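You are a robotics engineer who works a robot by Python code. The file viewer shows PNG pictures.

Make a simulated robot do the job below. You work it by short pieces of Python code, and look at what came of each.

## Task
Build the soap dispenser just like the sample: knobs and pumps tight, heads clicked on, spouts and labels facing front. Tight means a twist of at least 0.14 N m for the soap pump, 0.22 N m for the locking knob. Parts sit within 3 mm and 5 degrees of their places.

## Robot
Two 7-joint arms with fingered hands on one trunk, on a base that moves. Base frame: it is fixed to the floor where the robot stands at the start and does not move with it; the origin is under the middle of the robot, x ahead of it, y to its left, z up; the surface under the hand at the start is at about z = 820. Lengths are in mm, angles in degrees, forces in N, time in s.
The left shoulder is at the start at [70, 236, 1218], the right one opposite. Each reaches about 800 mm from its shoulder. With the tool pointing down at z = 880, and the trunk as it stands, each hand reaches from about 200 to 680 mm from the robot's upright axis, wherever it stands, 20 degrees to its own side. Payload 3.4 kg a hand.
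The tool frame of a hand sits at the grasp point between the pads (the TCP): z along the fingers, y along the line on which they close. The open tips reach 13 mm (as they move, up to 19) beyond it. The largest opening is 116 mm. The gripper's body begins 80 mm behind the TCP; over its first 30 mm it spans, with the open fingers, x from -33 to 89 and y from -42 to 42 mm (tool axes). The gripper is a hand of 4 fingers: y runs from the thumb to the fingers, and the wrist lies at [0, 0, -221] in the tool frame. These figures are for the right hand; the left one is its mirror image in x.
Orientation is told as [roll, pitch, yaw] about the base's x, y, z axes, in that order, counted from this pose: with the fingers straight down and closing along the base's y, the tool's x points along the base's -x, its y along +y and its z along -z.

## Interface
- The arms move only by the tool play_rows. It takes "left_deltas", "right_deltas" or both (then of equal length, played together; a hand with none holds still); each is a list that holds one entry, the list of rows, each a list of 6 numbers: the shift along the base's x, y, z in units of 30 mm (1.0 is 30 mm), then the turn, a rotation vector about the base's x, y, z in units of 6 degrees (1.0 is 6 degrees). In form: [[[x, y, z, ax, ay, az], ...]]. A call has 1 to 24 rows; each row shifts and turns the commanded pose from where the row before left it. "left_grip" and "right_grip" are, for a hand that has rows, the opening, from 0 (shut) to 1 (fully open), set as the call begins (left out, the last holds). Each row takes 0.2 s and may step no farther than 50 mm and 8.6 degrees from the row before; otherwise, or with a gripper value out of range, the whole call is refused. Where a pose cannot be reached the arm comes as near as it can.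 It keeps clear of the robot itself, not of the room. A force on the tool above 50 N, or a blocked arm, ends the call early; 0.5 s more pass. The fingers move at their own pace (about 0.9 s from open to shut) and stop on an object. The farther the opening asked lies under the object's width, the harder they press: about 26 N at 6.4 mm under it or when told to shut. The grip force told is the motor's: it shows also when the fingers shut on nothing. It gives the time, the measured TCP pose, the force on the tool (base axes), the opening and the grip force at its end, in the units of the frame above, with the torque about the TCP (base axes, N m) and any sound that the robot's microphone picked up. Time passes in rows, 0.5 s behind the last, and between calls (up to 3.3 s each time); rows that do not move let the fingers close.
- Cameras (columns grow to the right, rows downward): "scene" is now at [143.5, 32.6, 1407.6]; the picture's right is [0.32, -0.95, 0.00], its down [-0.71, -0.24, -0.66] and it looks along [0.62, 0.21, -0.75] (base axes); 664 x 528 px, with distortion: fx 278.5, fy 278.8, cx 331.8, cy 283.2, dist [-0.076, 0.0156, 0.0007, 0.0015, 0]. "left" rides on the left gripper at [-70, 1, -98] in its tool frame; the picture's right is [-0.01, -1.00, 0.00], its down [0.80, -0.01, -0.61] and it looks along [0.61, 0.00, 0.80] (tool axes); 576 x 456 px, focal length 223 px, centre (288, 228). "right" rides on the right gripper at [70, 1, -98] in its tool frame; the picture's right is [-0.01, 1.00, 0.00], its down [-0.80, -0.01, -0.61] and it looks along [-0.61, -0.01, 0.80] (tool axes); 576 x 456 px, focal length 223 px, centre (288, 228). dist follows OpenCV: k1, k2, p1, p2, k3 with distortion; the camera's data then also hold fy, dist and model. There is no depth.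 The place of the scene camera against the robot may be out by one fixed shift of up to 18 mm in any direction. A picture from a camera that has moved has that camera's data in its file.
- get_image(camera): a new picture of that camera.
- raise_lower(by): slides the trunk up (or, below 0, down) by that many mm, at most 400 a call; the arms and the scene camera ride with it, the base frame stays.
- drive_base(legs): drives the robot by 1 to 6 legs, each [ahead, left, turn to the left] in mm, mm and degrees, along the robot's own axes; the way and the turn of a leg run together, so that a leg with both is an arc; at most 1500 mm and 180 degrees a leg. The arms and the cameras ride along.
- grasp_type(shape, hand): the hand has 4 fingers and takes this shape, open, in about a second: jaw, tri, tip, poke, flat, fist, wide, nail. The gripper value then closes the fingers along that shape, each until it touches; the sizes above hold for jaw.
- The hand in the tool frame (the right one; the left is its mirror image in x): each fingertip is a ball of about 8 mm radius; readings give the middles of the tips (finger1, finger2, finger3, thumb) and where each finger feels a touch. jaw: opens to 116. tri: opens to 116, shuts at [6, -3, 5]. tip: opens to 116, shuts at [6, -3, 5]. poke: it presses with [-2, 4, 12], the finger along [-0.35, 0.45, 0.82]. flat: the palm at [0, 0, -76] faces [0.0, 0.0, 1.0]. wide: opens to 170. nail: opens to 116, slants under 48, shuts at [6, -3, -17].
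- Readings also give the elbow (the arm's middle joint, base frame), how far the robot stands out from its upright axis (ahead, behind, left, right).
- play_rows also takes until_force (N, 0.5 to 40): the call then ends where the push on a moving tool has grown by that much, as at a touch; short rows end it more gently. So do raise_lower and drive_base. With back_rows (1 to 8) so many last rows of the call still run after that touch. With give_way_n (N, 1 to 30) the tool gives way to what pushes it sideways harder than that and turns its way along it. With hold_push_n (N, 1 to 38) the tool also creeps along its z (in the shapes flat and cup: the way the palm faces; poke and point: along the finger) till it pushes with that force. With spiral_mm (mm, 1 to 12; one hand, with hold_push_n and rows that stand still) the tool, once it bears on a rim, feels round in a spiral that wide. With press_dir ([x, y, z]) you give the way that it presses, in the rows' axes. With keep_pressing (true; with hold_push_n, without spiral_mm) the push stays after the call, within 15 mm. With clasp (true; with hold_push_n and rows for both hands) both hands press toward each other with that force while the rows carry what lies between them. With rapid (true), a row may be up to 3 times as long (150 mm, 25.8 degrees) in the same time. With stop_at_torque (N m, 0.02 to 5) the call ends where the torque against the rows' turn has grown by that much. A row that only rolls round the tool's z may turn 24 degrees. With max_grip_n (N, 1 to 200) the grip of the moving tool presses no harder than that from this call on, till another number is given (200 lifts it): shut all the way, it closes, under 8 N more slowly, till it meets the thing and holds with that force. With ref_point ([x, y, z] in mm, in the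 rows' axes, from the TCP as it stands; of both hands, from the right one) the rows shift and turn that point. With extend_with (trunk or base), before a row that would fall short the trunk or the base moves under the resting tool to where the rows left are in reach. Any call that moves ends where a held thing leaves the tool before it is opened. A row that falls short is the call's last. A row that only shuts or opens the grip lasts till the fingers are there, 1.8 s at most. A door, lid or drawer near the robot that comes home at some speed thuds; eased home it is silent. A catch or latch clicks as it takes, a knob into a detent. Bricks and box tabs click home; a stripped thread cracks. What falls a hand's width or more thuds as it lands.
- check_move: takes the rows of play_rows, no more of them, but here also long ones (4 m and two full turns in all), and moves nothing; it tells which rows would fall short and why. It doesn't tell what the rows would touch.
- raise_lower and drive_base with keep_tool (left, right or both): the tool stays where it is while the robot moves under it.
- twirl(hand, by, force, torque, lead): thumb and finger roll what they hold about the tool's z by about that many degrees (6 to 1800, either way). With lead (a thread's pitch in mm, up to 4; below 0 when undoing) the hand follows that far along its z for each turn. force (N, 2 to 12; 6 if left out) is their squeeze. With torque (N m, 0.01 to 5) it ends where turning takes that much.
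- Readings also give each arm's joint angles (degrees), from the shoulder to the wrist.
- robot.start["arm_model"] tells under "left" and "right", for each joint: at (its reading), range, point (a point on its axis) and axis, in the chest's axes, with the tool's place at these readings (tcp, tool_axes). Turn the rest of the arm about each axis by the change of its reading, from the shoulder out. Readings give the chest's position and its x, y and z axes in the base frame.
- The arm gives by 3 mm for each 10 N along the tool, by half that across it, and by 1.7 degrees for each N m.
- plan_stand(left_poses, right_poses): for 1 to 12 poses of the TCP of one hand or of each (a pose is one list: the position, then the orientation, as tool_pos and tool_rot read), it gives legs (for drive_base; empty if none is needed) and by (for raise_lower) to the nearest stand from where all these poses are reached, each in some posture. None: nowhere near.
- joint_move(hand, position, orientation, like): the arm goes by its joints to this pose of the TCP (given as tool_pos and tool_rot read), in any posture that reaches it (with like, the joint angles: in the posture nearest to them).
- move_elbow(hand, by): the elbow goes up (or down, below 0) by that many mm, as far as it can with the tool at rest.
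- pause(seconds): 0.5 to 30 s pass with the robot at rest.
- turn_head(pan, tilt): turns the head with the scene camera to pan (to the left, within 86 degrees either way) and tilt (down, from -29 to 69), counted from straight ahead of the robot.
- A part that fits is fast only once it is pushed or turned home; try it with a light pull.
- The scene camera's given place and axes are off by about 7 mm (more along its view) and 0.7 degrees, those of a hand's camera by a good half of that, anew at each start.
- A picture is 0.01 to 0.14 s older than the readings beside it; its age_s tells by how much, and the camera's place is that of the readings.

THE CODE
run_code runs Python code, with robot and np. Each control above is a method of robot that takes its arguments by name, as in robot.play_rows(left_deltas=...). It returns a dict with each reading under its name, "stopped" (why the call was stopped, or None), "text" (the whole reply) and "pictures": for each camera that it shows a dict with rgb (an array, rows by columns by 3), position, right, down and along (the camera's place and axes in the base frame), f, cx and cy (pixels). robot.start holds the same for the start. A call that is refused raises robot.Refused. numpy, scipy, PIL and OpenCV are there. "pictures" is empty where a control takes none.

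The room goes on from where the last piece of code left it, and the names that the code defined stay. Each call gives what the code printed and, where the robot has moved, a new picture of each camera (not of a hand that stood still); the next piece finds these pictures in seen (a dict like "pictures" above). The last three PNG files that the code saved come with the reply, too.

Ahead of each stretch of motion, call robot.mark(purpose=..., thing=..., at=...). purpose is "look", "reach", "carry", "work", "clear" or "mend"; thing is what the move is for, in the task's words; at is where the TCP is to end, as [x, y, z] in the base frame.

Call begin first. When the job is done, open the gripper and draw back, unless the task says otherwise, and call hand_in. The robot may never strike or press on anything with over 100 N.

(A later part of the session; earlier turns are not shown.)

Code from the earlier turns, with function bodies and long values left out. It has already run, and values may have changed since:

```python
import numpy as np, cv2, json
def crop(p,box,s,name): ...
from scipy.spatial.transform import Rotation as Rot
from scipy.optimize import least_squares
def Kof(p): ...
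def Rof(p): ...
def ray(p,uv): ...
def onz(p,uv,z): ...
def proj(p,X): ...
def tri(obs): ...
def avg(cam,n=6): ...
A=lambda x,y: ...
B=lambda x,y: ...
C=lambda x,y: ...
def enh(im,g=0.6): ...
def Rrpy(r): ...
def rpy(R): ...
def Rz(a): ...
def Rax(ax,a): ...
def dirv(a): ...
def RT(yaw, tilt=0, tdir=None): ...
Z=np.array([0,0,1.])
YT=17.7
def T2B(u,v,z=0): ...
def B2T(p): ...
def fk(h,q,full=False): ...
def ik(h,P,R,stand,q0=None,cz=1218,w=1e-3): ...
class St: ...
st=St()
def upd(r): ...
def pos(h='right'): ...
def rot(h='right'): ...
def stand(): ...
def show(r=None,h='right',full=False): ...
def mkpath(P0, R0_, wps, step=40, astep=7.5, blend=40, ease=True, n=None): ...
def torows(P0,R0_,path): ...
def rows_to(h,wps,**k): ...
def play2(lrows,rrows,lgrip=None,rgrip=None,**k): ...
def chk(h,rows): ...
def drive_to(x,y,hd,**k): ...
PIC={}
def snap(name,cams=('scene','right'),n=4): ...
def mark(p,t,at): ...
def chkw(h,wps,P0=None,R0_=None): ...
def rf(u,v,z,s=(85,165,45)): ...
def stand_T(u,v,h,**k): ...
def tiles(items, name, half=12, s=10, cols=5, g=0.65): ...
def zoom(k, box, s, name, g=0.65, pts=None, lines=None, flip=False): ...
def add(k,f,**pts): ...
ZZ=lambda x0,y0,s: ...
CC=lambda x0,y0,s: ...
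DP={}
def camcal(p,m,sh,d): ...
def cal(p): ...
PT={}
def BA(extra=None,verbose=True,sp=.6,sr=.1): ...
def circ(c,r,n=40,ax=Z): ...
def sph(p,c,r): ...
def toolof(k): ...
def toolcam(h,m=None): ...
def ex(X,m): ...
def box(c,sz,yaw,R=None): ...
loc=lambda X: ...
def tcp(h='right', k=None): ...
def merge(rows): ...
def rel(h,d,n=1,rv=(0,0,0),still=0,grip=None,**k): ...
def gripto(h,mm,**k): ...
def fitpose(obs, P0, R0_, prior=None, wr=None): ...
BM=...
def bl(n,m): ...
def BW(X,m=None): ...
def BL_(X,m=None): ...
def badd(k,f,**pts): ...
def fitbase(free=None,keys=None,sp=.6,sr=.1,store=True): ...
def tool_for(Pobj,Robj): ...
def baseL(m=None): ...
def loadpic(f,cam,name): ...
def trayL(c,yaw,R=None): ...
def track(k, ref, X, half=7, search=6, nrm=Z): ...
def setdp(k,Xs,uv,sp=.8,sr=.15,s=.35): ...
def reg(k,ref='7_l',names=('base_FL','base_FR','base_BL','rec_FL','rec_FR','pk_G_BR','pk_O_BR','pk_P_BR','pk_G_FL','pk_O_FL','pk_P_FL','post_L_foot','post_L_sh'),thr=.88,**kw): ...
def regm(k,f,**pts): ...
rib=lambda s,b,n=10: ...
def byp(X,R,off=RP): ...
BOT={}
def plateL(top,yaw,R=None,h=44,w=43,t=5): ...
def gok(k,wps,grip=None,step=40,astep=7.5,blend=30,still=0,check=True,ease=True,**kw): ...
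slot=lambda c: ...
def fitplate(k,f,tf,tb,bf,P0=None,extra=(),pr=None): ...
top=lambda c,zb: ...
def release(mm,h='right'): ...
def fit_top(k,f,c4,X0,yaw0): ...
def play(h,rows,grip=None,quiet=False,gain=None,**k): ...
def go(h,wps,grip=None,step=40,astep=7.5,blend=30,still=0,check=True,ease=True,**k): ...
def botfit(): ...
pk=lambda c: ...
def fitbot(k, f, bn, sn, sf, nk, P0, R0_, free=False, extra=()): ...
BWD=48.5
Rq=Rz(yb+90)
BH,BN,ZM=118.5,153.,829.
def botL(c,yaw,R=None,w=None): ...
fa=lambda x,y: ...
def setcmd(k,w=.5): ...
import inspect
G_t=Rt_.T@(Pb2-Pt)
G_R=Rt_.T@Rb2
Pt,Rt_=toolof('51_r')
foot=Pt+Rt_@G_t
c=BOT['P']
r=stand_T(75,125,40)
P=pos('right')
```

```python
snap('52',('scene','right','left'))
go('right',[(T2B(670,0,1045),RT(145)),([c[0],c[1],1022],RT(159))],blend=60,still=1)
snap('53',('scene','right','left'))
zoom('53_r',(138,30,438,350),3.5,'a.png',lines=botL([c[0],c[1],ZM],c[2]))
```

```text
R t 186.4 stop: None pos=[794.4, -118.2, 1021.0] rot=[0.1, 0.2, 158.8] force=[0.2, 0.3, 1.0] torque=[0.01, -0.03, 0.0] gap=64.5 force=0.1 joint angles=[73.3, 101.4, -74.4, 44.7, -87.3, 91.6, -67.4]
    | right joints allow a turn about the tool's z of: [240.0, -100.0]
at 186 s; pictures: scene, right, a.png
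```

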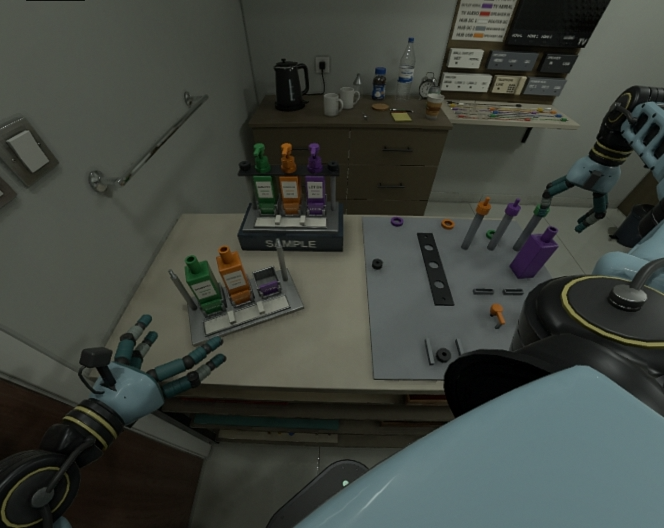

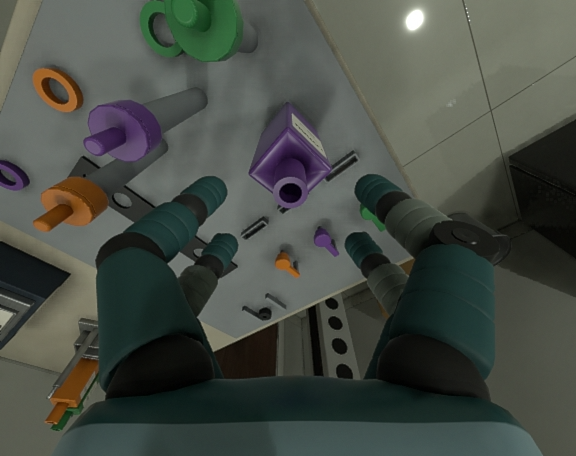

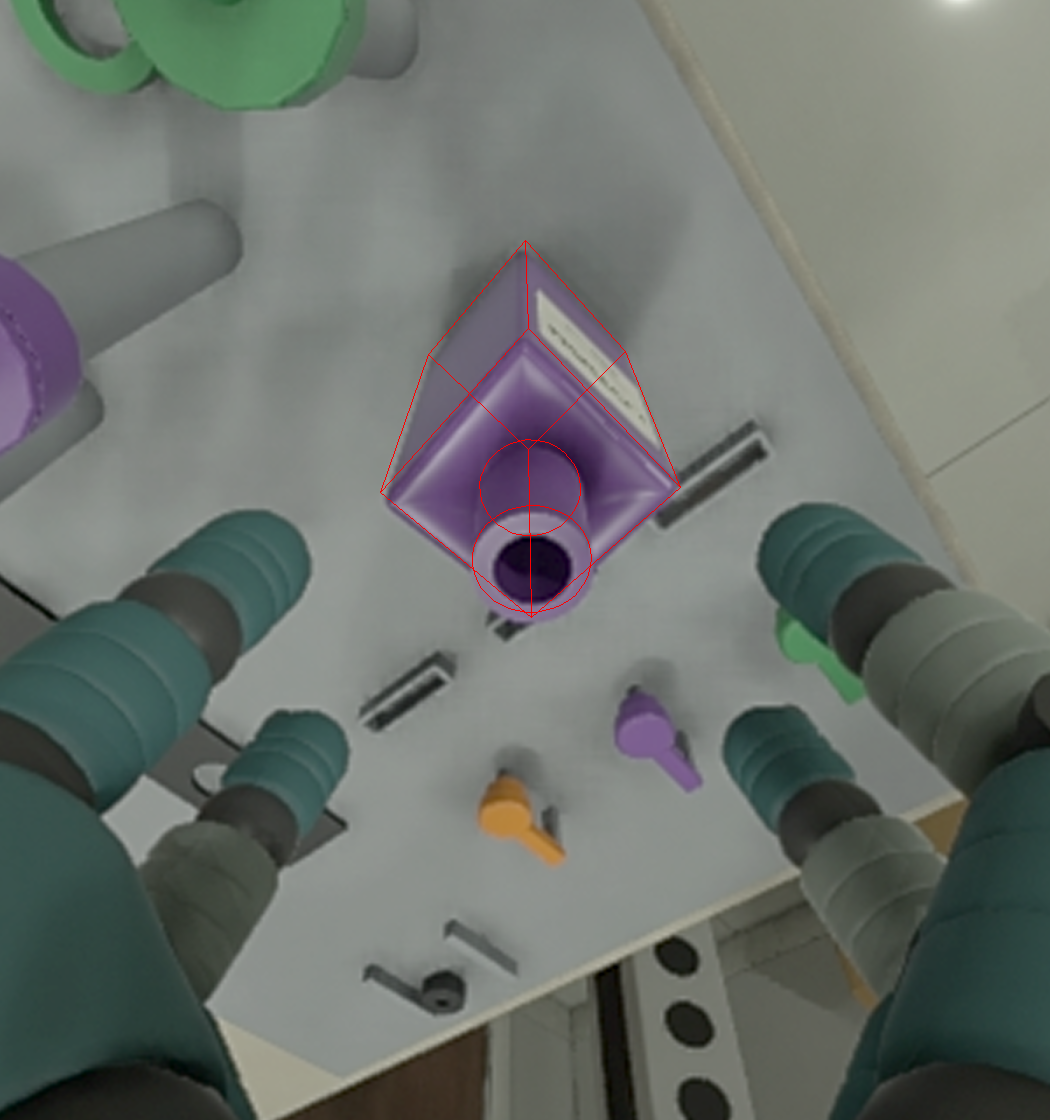

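```python
f=ZZ(138,30,3.5);h=BWD/2
# bottle frame yaw 204: +x heading 204 (front), +y heading 294 (label)
Pb,Rb_=fitpose([('53_r',(-h,h,BH),f(527,333)),('53_r',(-h,-h,BH),f(381,498)),('53_r',(h,h,BH),f(683,488)),('53_r',(0,0,BN),f(532,565)),('53_r',(-h,h,0),f(525,243))],np.array([c[0],c[1],ZM]),Rz(204),prior=np.array([.2,.2,.6,50,50,0]))
yo=np.degrees(np.arctan2(Rb_[1,0],Rb_[0,0]))%360;print(Pb,yo)
print({k:np.round(B2T(v),1) for k,v in PT.items()})
pts=[v for k,v in PT.items()]
zoom('53_r',(0,0,300,280),3.5,'a.png',lines=botL(Pb,yo),pts=pts)
zoom('53_r',(0,0,300,280),3.5,'b.png')
```

```text
res [-0.1 -0.2  0.2 -0.1 -0.4  0.1  0.3  0.1 -0.2  0. ]
[ 793.21 -117.45  829.29] 204.8823552290619
{'bar0': array([ 851.6, -106.9,  835.8]), 'bar1': array([ 804.5, -107. ,  834.3]), 'bar2': array([ 735. , -106.9,  833.5]), 'barBL': array([870.2, -84.1, 833.5]), 'barBR': array([ 869.5, -130.4,  833.5]), 'baseFL': array([476.5, 479.4, 830.9]), 'baseFR': array([588. , 239.5, 826.4]), 'headG': array([ 574.7, -377.4,  860.3]), 'headO': array([ 573.7, -218.6,  860.5]), 'headP': array([ 574.8, -297.8,  860. ]), 'knob1': array([461.7, -71.1, 847.2]), 'knob2': array([727.2,  50.8, 844.7]), 'matBL': array([951.8,  81.3, 825.7]), 'matFL': array([414.4,  79.1, 825.3]), 'matFR': array([ 416.3, -436.7,  826.9]), 'neckG': array([546.5, -90. , 982.4]), 'neckO': array([511.4,  -6.8, 985.1]), 'neckP': array([ 720.3, -353.2,  981.7]), 'plG': array([ 644.5, -297.6,  869.6]), 'plO': array([ 644.3, -377. ,  870.4]), 'plP': array([ 643.7, -218.2,  870.2]), 'postL': array([ 530.3,  457.8, 1007.9]), 'postR': array([687.1, 297.6, 956.9]), 'ringG': array([ 872.7, -322.1,  834.7]), 'ringO': array([ 916.4, -191.2,  835.7]), 'ringP': array([920.9, -27.9, 837.4]), 'stG': array([ 814.8, -377.7,  998. ]), 'stO':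 array([ 814. , -217.9,  999.5]), 'stP': array([ 813.6, -297.2,  998.6]), 'trayBL': array([ 513.9, -227.3,  833.8]), 'trayBR': array([ 516.8, -425.9,  834.1]), 'trayFL': array([ 478.8, -227.9,  834. ]), 'trayFR': array([ 482.3, -425.9,  833.8])}
at 186 s; pictures: a.png, b.png
```

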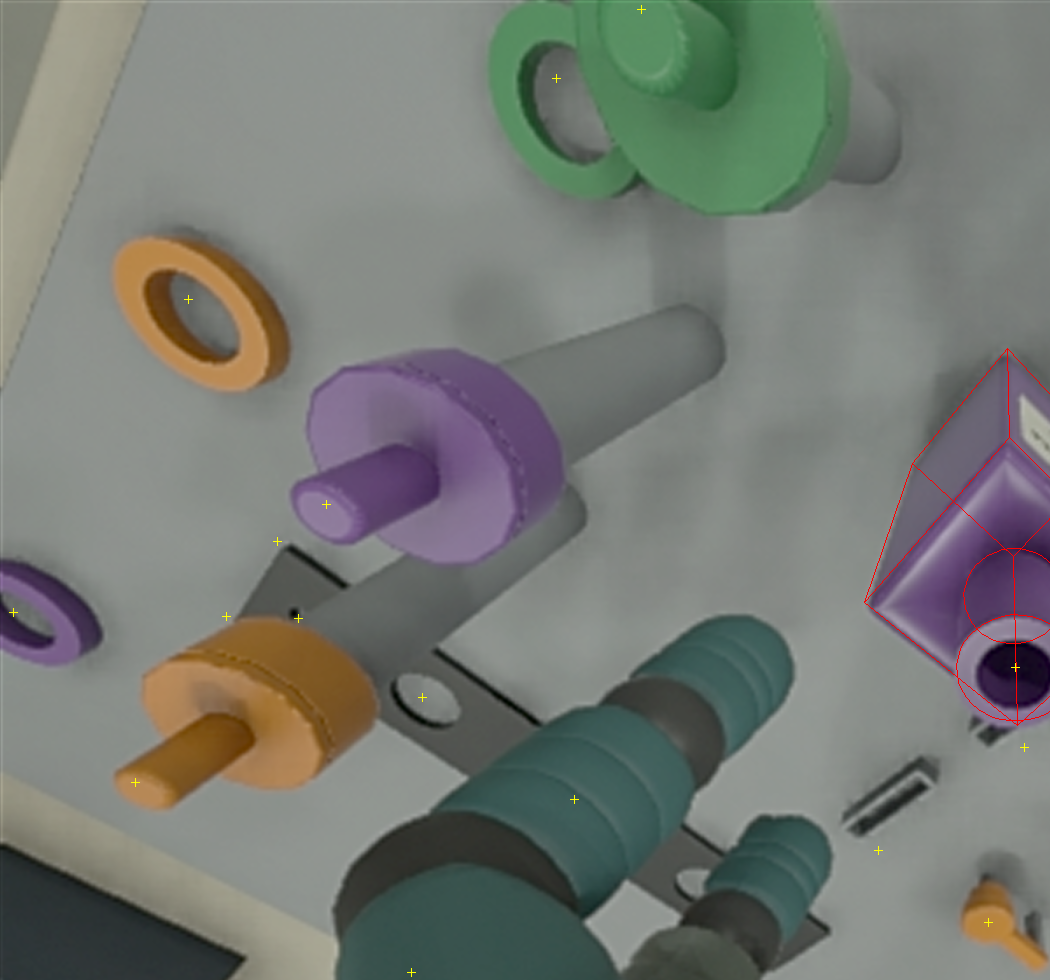

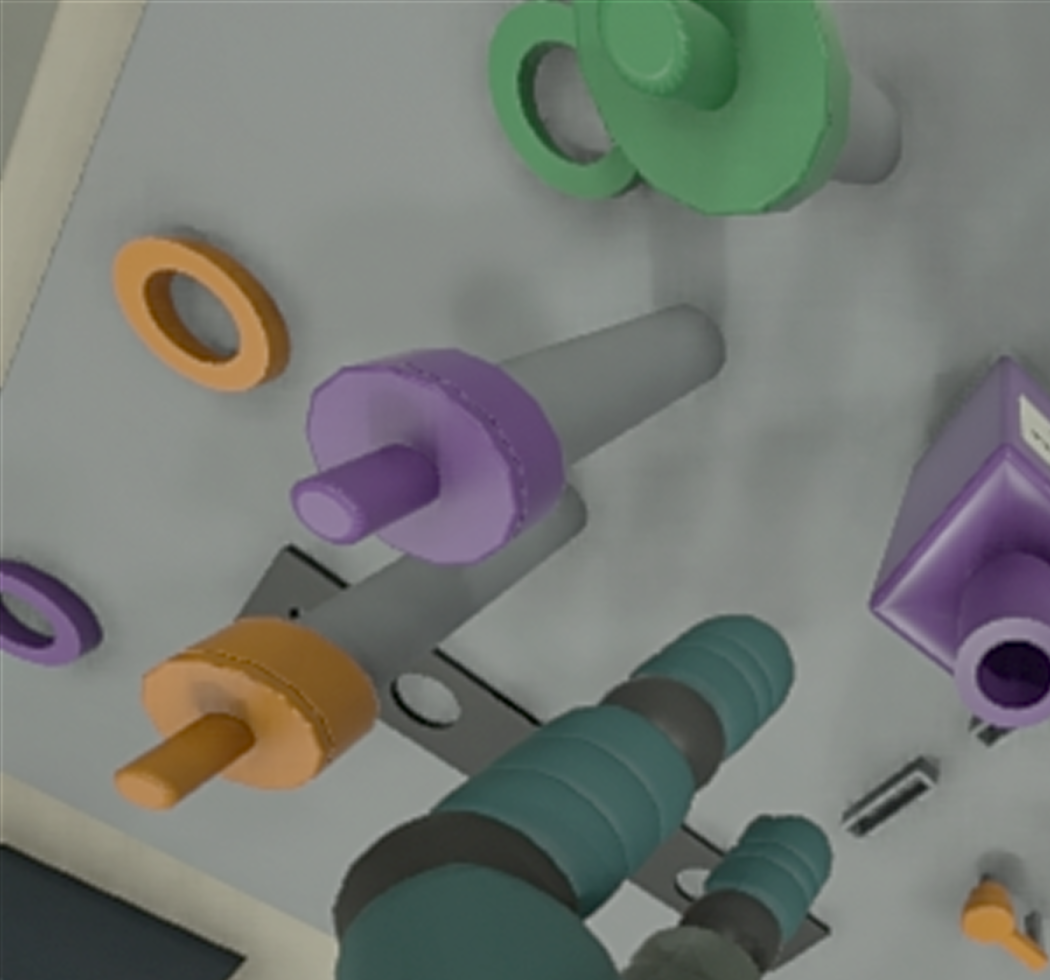

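```python
setcmd('53_r')
go('right',[([Pb[0],Pb[1],975],RT(yo)),([Pb[0],Pb[1],933.5],RT(yo))],grip=62/116,step=20,blend=6,still=1)
snap('54',('right',))
zoom('54_r',(188,110,388,350),4,'a.png',lines=botL(Pb,yo))
```

```text
R t 188.8 stop: None pos=[793.7, -117.5, 933.7] rot=[-0.5, -0.6, -154.9] force=[-0.7, -0.1, -0.8] torque=[-0.01, 0.0, 0.01] gap=61.5 force=0.1 joint angles=[68.3, 97.8, -93.2, 41.3, -69.0, 76.8, -116.6]
    | right joints allow a turn about the tool's z of: [290.0, -50.0]
    lag [-0.13  0.2   0.92]
at 189 s; pictures: scene, right, a.png
```

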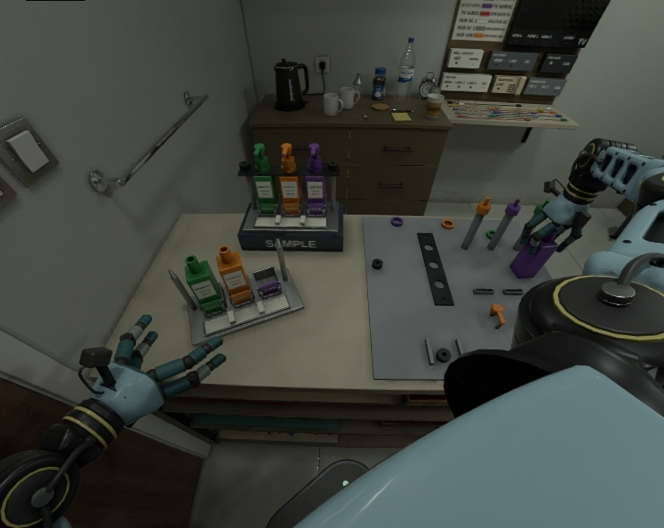

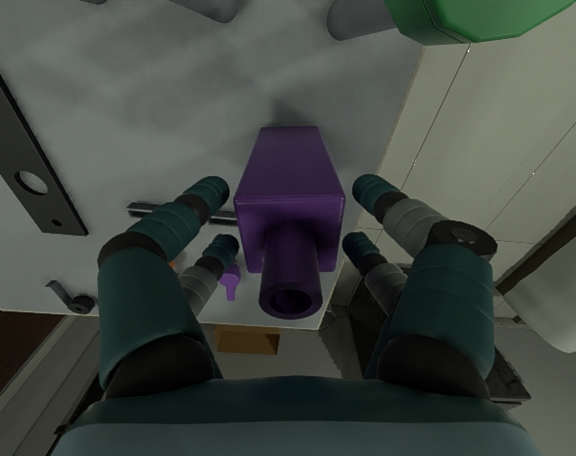

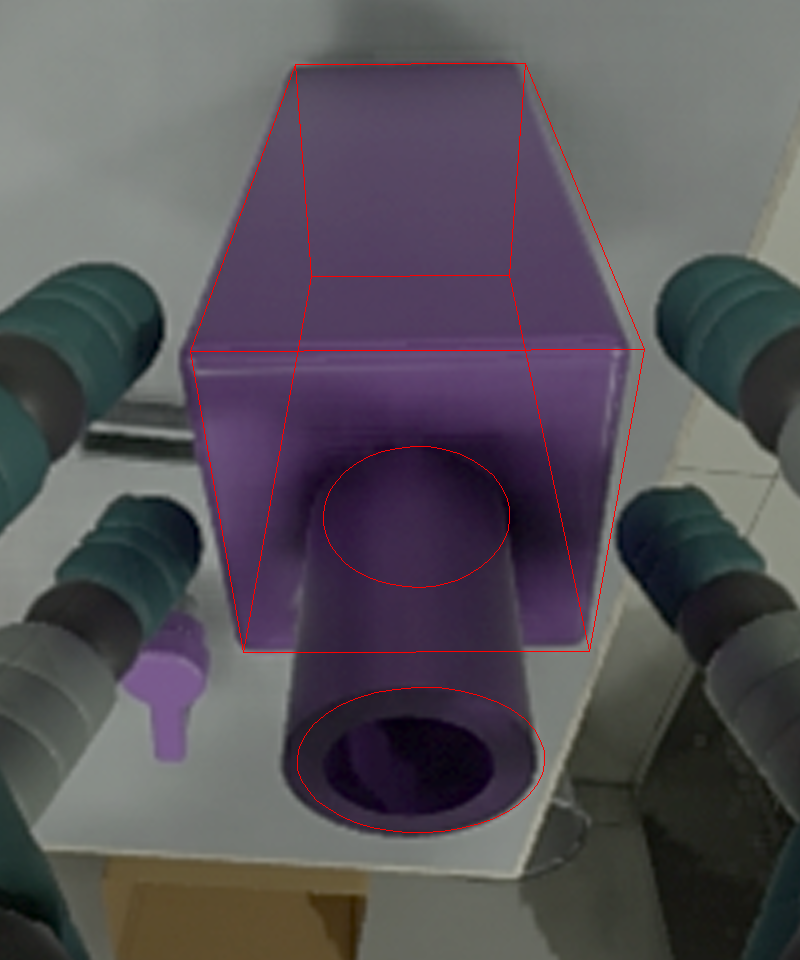

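```python
gripto('right',20,max_grip_n=14)
assert all(x is not None for x in st.last['right_touch'])
snap('55',('right',))
G_t=np.array([0.3,0.3,104.5]);G_R=RT(0).T@Rz(0)
Ph,Rh=tool_for(BW([0,-69.6,54]),Rq);print(Ph,rpy(Rh))
mark('carry','purple bottle',tool_for(BW([0,-69.6,0]),Rq)[0])
P=pos('right')
go('right',[([P[0],P[1],1010],rot('right')),(T2B(640,-150,1015),RT(175)),(T2B(570,200,1015),Rh),(tool_for(BW([-75,-69.6,72]),Rq)[0],Rh),(tool_for(BW([0,-69.6,68]),Rq)[0],Rh),(Ph,Rh)],blend=30,still=1)
snap('56',('scene','right','left'))
zoom('56_r',(188,110,388,350),4,'a.png')
zoom('56_r',(218,0,408,180),5,'b.png',lines=baseL())
zoom('56_l',(230,60,370,220),6,'c.png',lines=baseL())
```

```text
R t 189.8 stop: None pos=[793.9, -117.2, 933.5] rot=[-0.5, -0.6, -154.9] force=[-0.3, 0.0, -0.7] torque=[-0.02, 0.01, 0.0] gap=44.3 force=13.8 joint angles=[68.2, 97.7, -93.2, 41.3, -69.0, 76.8, -116.6]
    | left_mean force: [0.13, 0.19, -0.04]
    | right_mean force: [-0.05, 0.41, 0.01]
    | right_touch: [[18.9, 25.5, 5.8], [-19.3, 24.4, 4.1], [-19.3, -25.4, 5.0], [19.6, -25.1, 3.8]]
    | right joints allow a turn about the tool's z of: [290.0, -50.0]
    lag [0.07 0.41 0.6 ]
[515.38 522.14 991.29] [  0.     0.   132.67]
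R t 195.5 stop: None pos=[515.9, 521.2, 992.7] rot=[-0.3, -0.3, 132.7] force=[-0.2, 0.4, -3.1] torque=[-0.02, -0.04, 0.0] gap=44.1 force=14.0 joint angles=[80.9, 31.7, -75.4, 68.9, -101.0, 95.8, 50.5]
    | right_touch: [[19.3, 25.0, 4.8], [-18.2, 24.7, 5.0], [-19.2, -25.1, 4.6], [18.4, -25.4, 3.9]]
    | right joints allow a turn about the tool's z of: [120.0, -220.0]
    lag [ 0.56 -1.27  1.45]
at 196 s; pictures: scene, right, a.png, b.png, c.png
```

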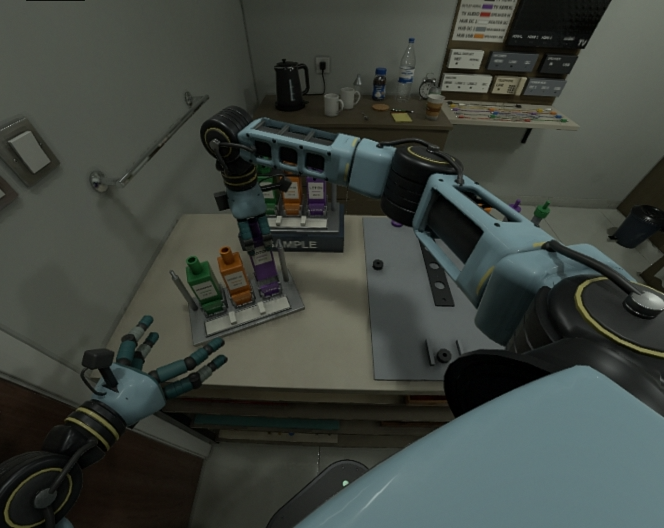

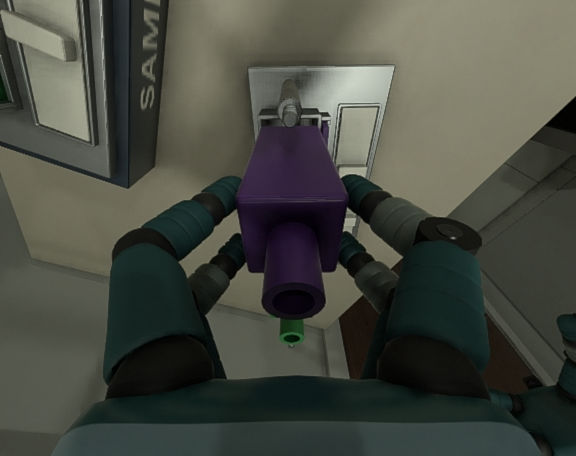

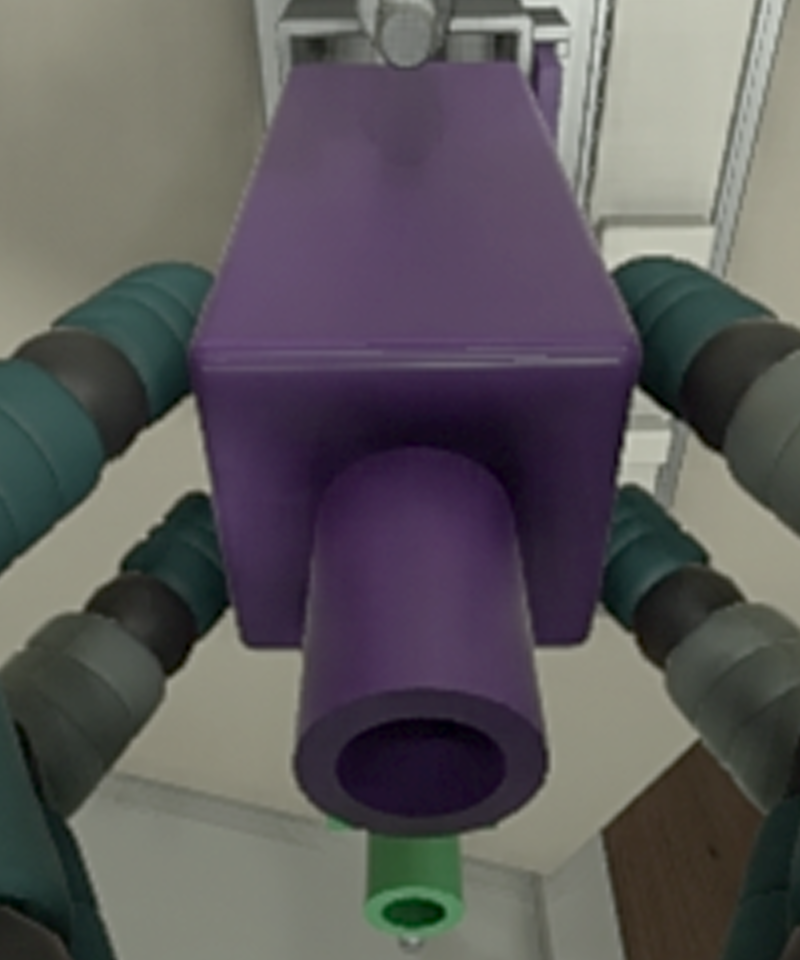

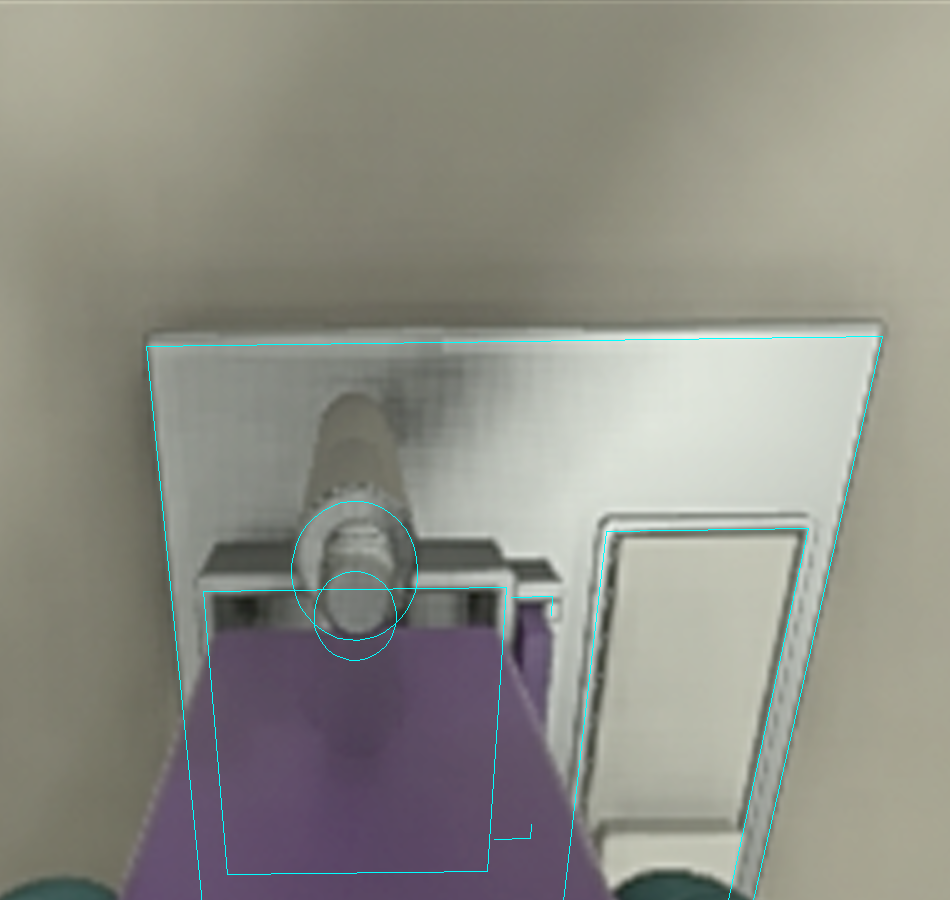

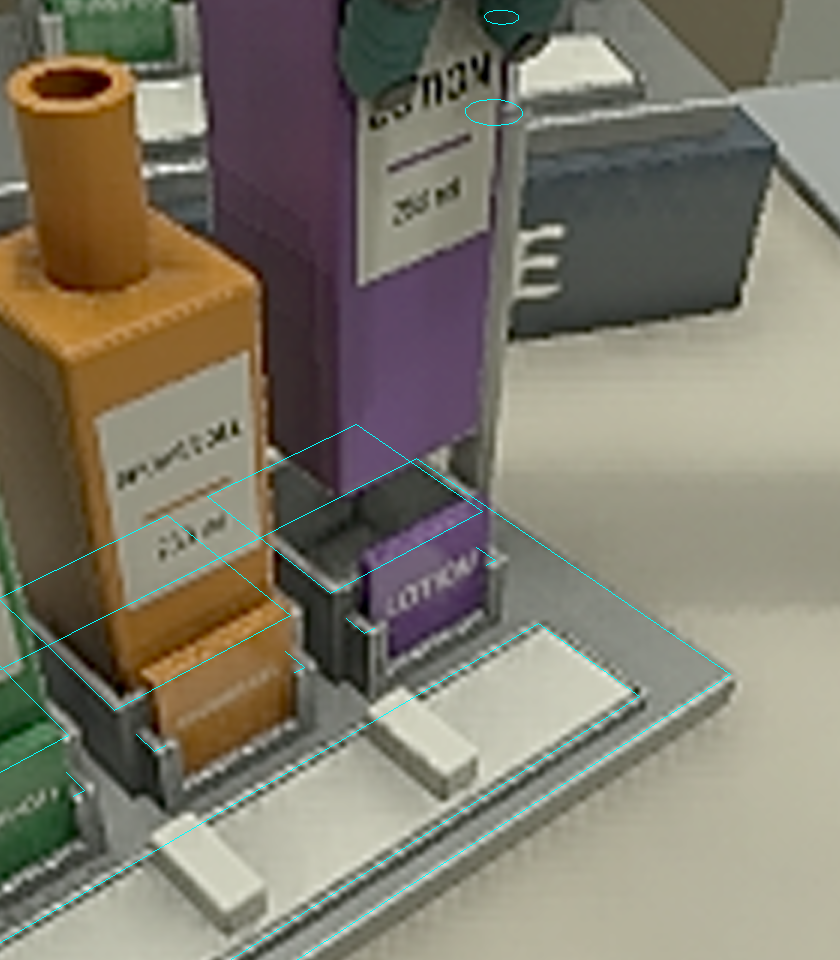

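```python
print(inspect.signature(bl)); 
for n in ['post_R_top','post_R_sh','post_R_foot','base_BR','base_FR','rec_BR','rec_FR']:
    try: print(n,bl(n,BM))
    except Exception as e: print(n,e)
regm('56_r',ZZ(218,0,5),pk_P_BR=(203,581),pk_P_FR=(509,578),rec_BR=(607,521),rec_FR=(810,519),base_BR=(148,339),base_FR=(884,329),post_R_top=(357,598))
Pt,Rt_=toolof('56_r')
Pb2,Rb2=fitbot('56_r',ZZ(188,110,4),((292,66),(523,64)),((188,348),(643,345)),((241,648),(589,646)),(421,762),Pt+Rt_@G_t,Rq,free=True)
G_t=Rt_.T@(Pb2-Pt);G_R=Rt_.T@Rb2;print(G_t,Rot.from_matrix(RT(0).T@G_R.T).as_rotvec(degrees=True))
foot=Pt+Rt_@G_t;print(BL_(foot),rpy(Rt_),BL_(Pt), BL_(st.cmd[0]),BL_(pos('right')))
zoom('56_r',(218,40,408,180),5,'a.png',lines=baseL()+botL(foot,0,Rt_@G_R))
reg('56_l',thr=.8)
zoom('56_l',(260,100,350,190),10,'b.png',lines=baseL()+botL(foot,0,Rt_@G_R))
```

```text
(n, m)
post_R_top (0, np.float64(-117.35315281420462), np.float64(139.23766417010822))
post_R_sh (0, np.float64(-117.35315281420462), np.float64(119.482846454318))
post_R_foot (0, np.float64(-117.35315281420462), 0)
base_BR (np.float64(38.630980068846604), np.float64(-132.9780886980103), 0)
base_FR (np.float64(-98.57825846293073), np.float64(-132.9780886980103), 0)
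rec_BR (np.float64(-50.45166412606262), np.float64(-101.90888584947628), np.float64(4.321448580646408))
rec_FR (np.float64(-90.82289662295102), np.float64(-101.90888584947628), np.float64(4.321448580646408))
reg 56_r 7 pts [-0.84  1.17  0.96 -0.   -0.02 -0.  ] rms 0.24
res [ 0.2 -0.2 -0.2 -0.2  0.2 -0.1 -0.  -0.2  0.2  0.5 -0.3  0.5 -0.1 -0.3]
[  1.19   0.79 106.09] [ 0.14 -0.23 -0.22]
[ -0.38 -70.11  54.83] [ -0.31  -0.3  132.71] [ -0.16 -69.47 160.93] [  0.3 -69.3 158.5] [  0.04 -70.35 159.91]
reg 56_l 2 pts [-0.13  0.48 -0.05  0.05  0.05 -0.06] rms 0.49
at 196 s; pictures: a.png, b.png
```

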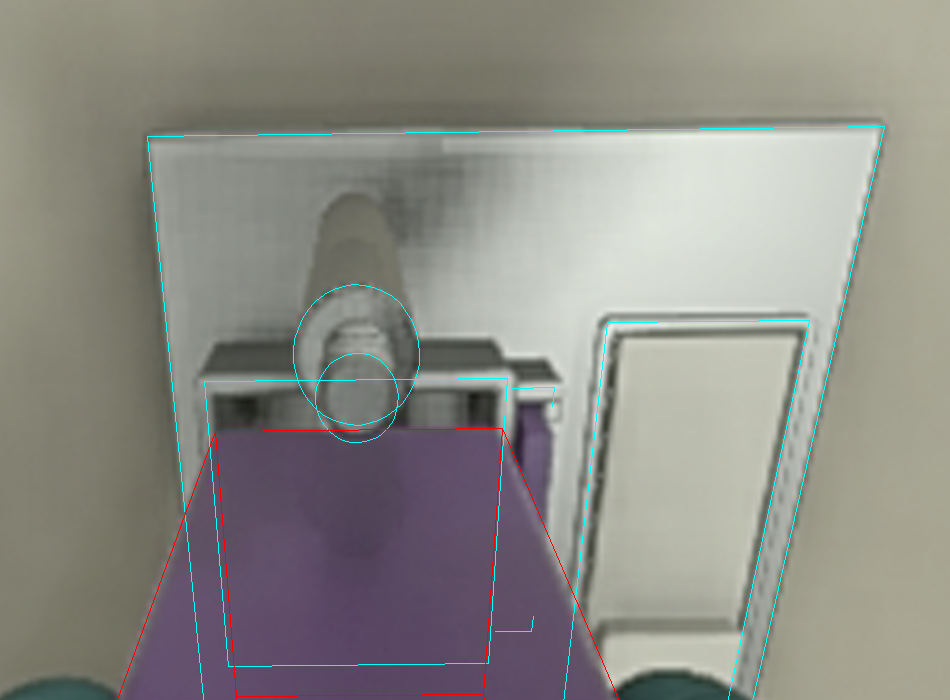

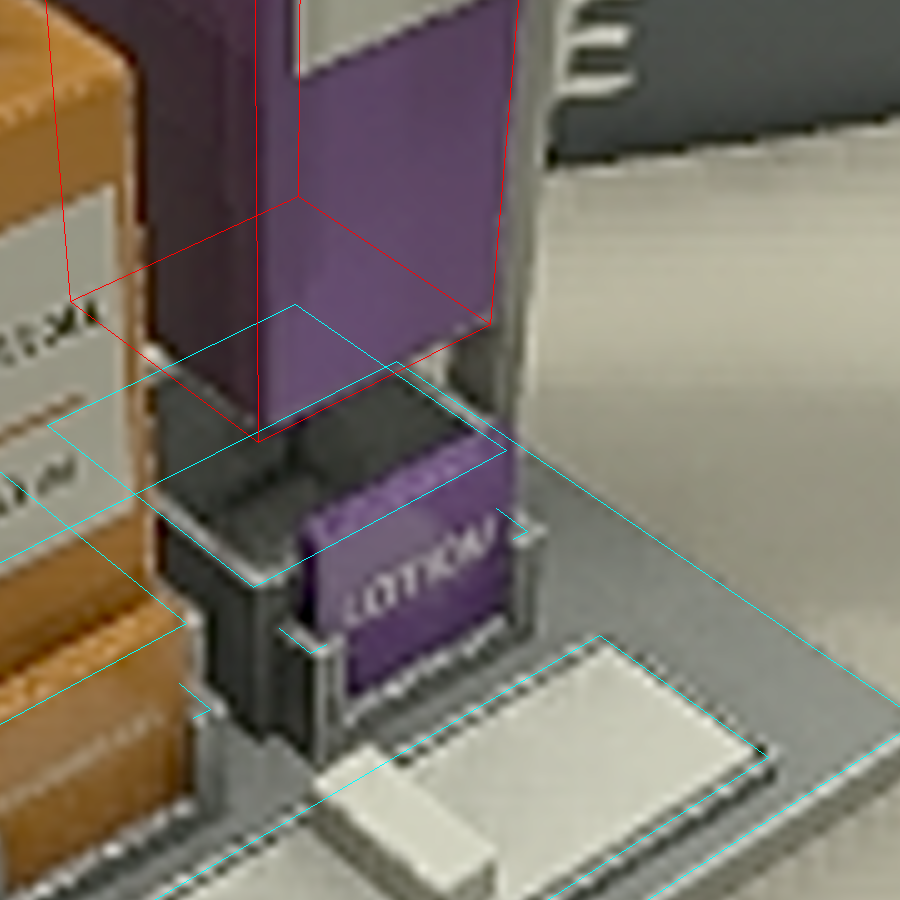

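```python
setcmd('56_r',.8)
go('right',[tool_for(BW([0,-69.6,38]),Rq),tool_for(BW([0,-69.6,-4]),Rq)],step=4.5,blend=2,ease=False,until_force=3)
snap('57',('right','left'))
Pt,Rt_=toolof('57_r');foot=Pt+Rt_@G_t;print(BL_(foot))
zoom('57_l',(130,50,370,270),4.5,'b.png',lines=botL(BW([0,-69.6,0]),0,Rq))
```

```text
R t 198.9 stop: stopped in row 13 (right hand): the force on the tool changed by as much as was asked; the commanded pose now lies on the row's line, as far along as the tool got pos=[516.7, 521.8, 937.6] rot=[-0.1, -0.3, 133.2] force=[-0.4, 0.3, -2.6] torque=[0.04, 0.08, -0.02] gap=44.1 force=14.3 joint angles=[76.1, 30.9, -77.2, 66.7, -103.1, 89.8, 48.9]
    | right_touch: [[18.5, 24.9, 5.1], [-18.5, 25.6, 5.4], [-19.0, -25.5, 3.4], [19.4, -24.8, 4.0]]
    | right joints allow a turn about the tool's z of: [120.0, -220.0]
    | stopped in row 13 (right hand): the force on the tool changed by as much as was asked; the commanded pose now lies on the row's line, as far along as the tool got
[  0.61 -71.26  -0.63]
at 199 s; pictures: scene, right, b.png
```

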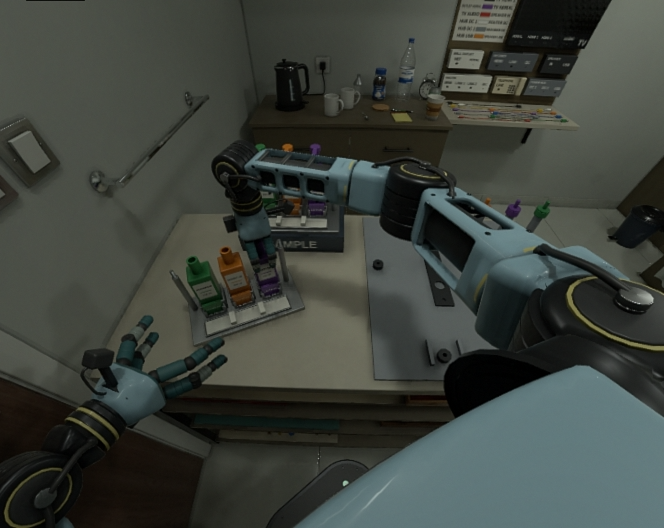

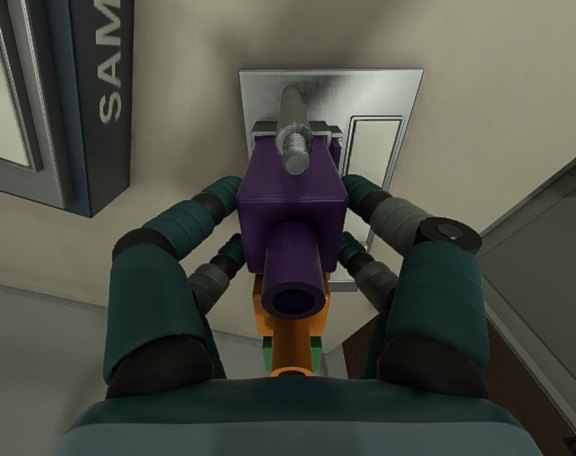

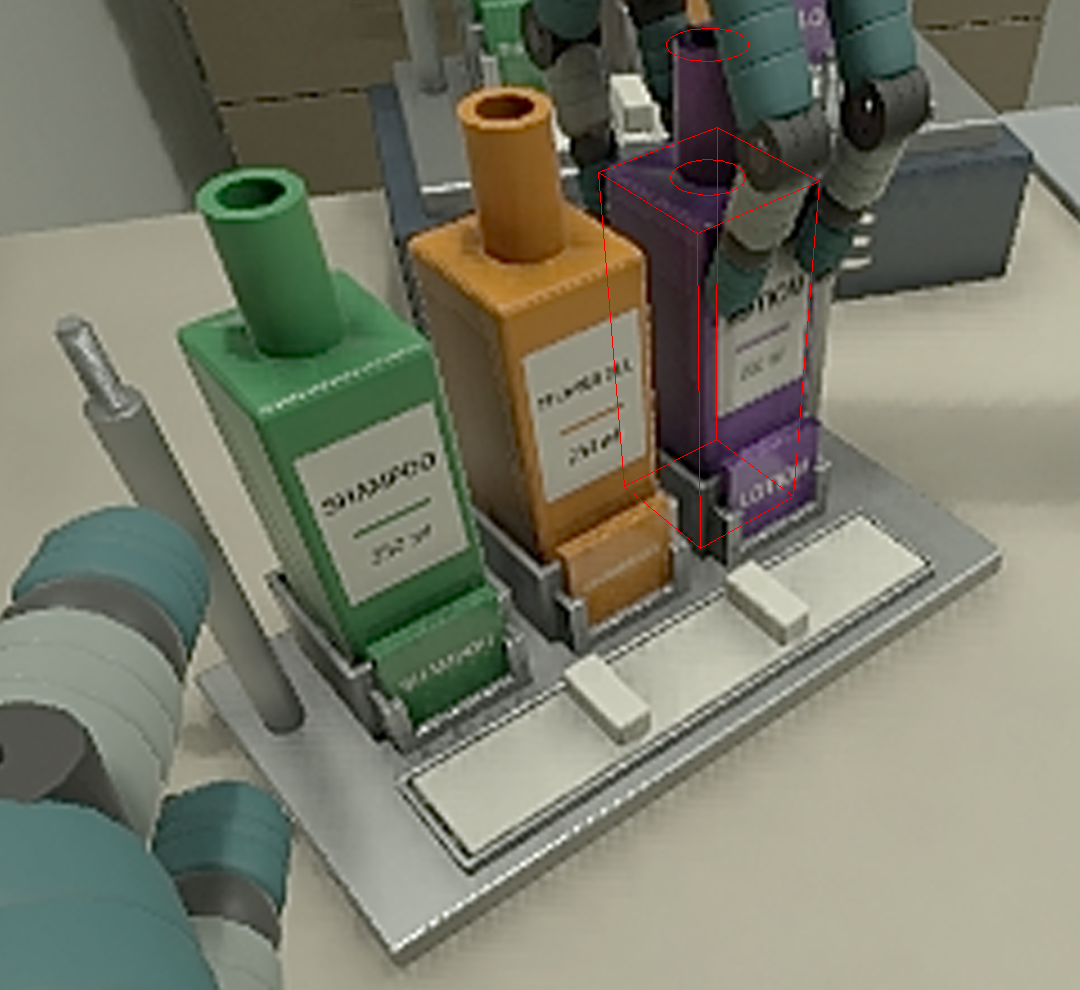

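```python
zoom('54_r',(0,70,110,250),6,'a.png',g=.5)
zoom('57_l',(410,65,530,150),9,'b.png',g=.5)
zoom('52_s',(405,220,470,315),10,'c.png',g=.5)
print(list(PIC.keys()))
```

```text
['0_s', '0_r', '0_l', '1_s', '1_r', '1_l', '2_s', '2_r', '2_l', '3_r', '4_r', '5_r', '6_s', '6_r', '6_l', '7_s', '7_r', '7_l', '8_s', '8_r', '8_l', '9_r', '9_l', '10_s', '10_r', '10_l', '9b_r', '11_r', '11_l', '12_r', '12_l', '13_r', '13_l', '14_r', '14_l', '15_r', '15_l', '16_r', '16_l', '17_r', '17_l', '18_r', '18_l', '19_r', '19_l', '20_r', '21_r', '22_r', '22_l', '23_r', '23_l', '24_r', '24_l', '25_r', '25_l', '26_r', '26_l', '27_r', '28_r', '29_r', '29_l', '30_r', '30_l', '31_r', '31_l', '32_r', '32_l', '33_r', '33_l', '34_r', '34_l', '35_r', '35_l', '36_r', '37_r', '38_r', '38_l', '39_r', '40_r', '40_l', '41_r', '41_l', '43_r', '43_l', '44_r', '45_r', '45_l', '46_r', '46_l', '47_s', '47_r', '47_l', '48_s', '48_r', '48_l', '49_r', '49_l', '50_s', '50_r', '50_l', '51_r', '51_l', '52_s', '52_r', '52_l', '53_s', '53_r', '53_l', '54_r', '55_r', '56_s', '56_r', '56_l', '57_r', '57_l']
at 199 s; pictures: a.png, b.png, c.png
```

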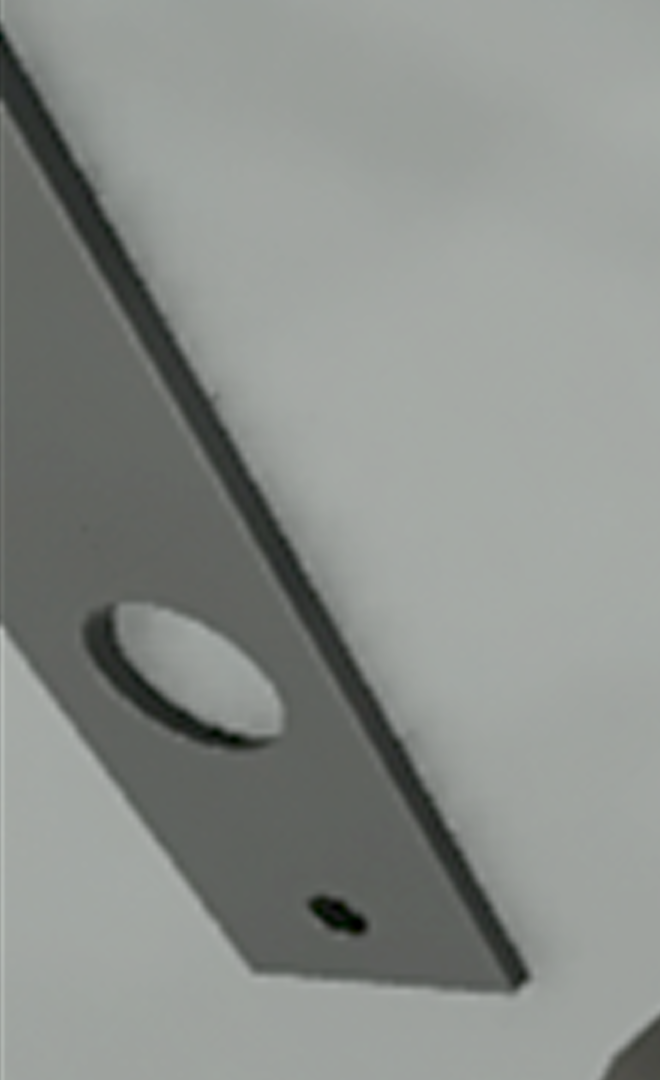

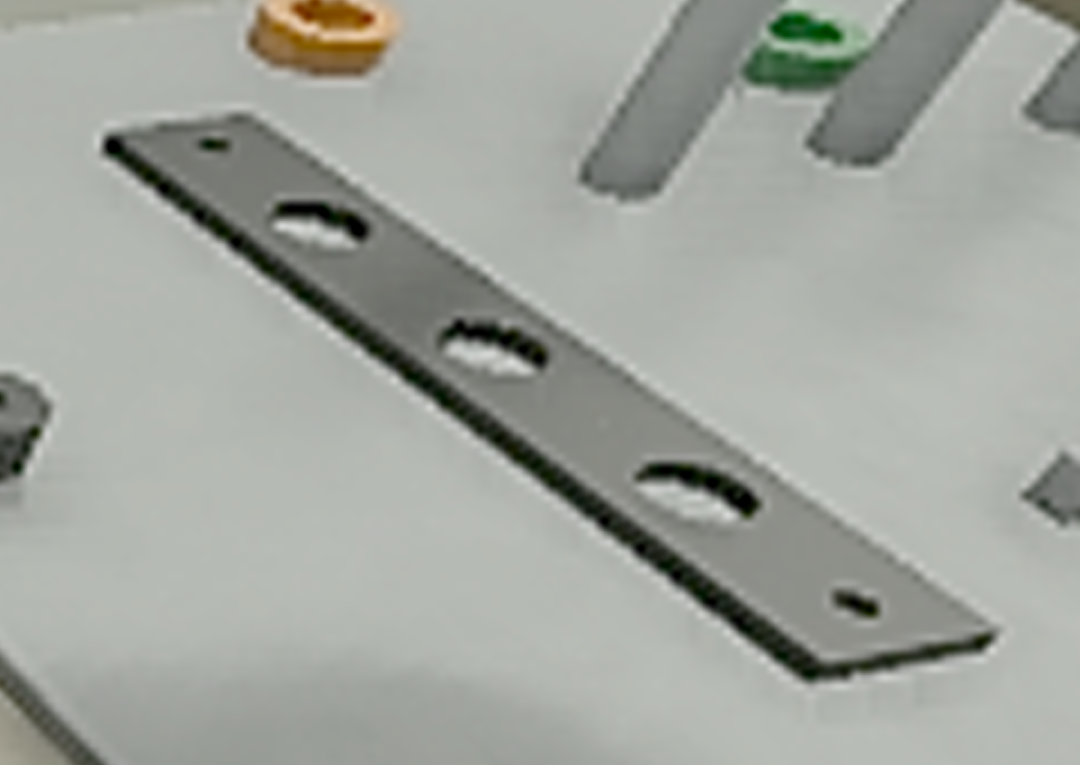

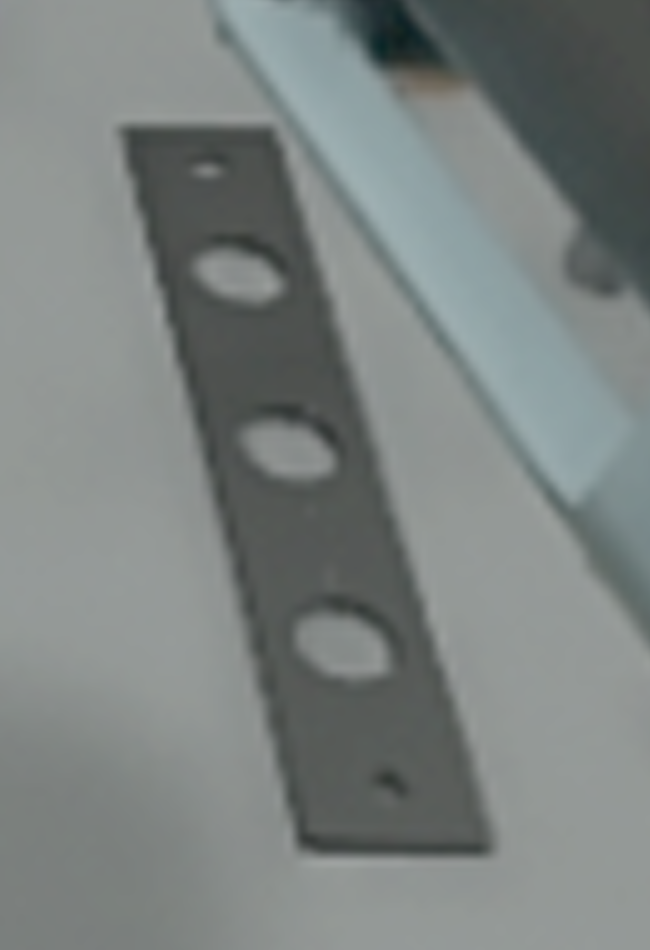

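```python
f1=ZZ(0,70,6);f2=ZZ(410,65,9);f3=ZZ(405,220,10);f4=ZZ(0,0,3.5)
BO=[('54_r','nL',f1(252,970)),('54_r','nR',f1(516,994)),('54_r','nRb',f1(531,978)),('54_r','ns',f1(337,915)),('54_r','nb',f1(184,675)),
('57_l','fL',f2(103,133)),('57_l','fR',f2(248,114)),('57_l','nL',f2(820,662)),('57_l','nLb',f2(808,684)),('57_l','nR',f2(1000,631)),('57_l','fs',f2(213,145)),('57_l','fb',f2(320,224)),('57_l','c',f2(494,349)),('57_l','nb',f2(698,493)),('57_l','ns',f2(857,603)),
('52_s','fL',f3(121,128)),('52_s','fR',f3(275,127)),('52_s','nL',f3(305,838)),('52_s','nR',f3(492,843)),('52_s','fb',f3(240,269)),('52_s','c',f3(290,442)),('52_s','nb',f3(346,637)),('52_s','fs',f3(208,164)),('52_s','ns',f3(390,783)),
('53_r','fR',f4(287,549)),('53_r','fs',f4(294,613)),('53_r','fb',f4(425,700))]
def barp(n,L,W,T,p=69.6,s=117.35):
    return np.array({'nL':(-L/2,W/2,0),'nR':(-L/2,-W/2,0),'fL':(L/2,W/2,0),'fR':(L/2,-W/2,0),'nRb':(-L/2,-W/2,-T),'nLb':(-L/2,W/2,-T),'ns':(-s,0,0),'fs':(s,0,0),'nb':(-p,0,0),'fb':(p,0,0),'c':(0,0,0)}[n],float)
ks=sorted({k for k,_,_ in BO});cs={k:cal(k) for k in ks}
def fb(x):
    r=[]
    for k,n,uv in BO:
        d=x[9+3*ks.index(k):12+3*ks.index(k)]
        r+=list(proj(cs[k],x[:3]+d+Rz(x[3])@barp(n,*x[4:9]))-uv)
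    return np.r_[r,x[9:]*.4,(x[7]-69.6)*.5,(x[8]-117.35)*.3]
s=least_squares(fb,np.r_[T2B(735.6,-108.2,833),YT,270,46.5,4,69.6,117.35,np.zeros(3*len(ks))]);print(B2T(s.x[:3]),s.x[3:].round(2),np.abs(s.fun).max(),s.fun.std())
BAR=s.x[:3].copy();ybar=s.x[3];BLn,BWd,BTh=s.x[4:7]
def barL(c,R,hd=26,sd=9):
    c=np.array(c);return box(c-R@Z*BTh/2,(BLn,BWd,BTh),0,R)+[circ(c+R@[x,0,0],hd/2,ax=R@Z) for x in(-69.6,0,69.6)]+[circ(c+R@[x,0,0],sd/2,ax=R@Z) for x in(-117.35,117.35)]
zoom('54_r',(0,70,110,250),6,'a.png',g=.5,lines=barL(BAR+s.x[9+3*ks.index('54_r'):][:3],Rz(ybar)))
```

```text
[ 734.19 -106.37  834.46] [ 17.82 267.06  47.59   4.44  69.55 118.65   0.63   0.49   0.35  -0.24  -0.19  -0.53   0.19  -0.13   0.09  -0.59  -0.18   0.09] 1.3558167686472018 0.35484023829377065
at 199 s; pictures: a.png
```

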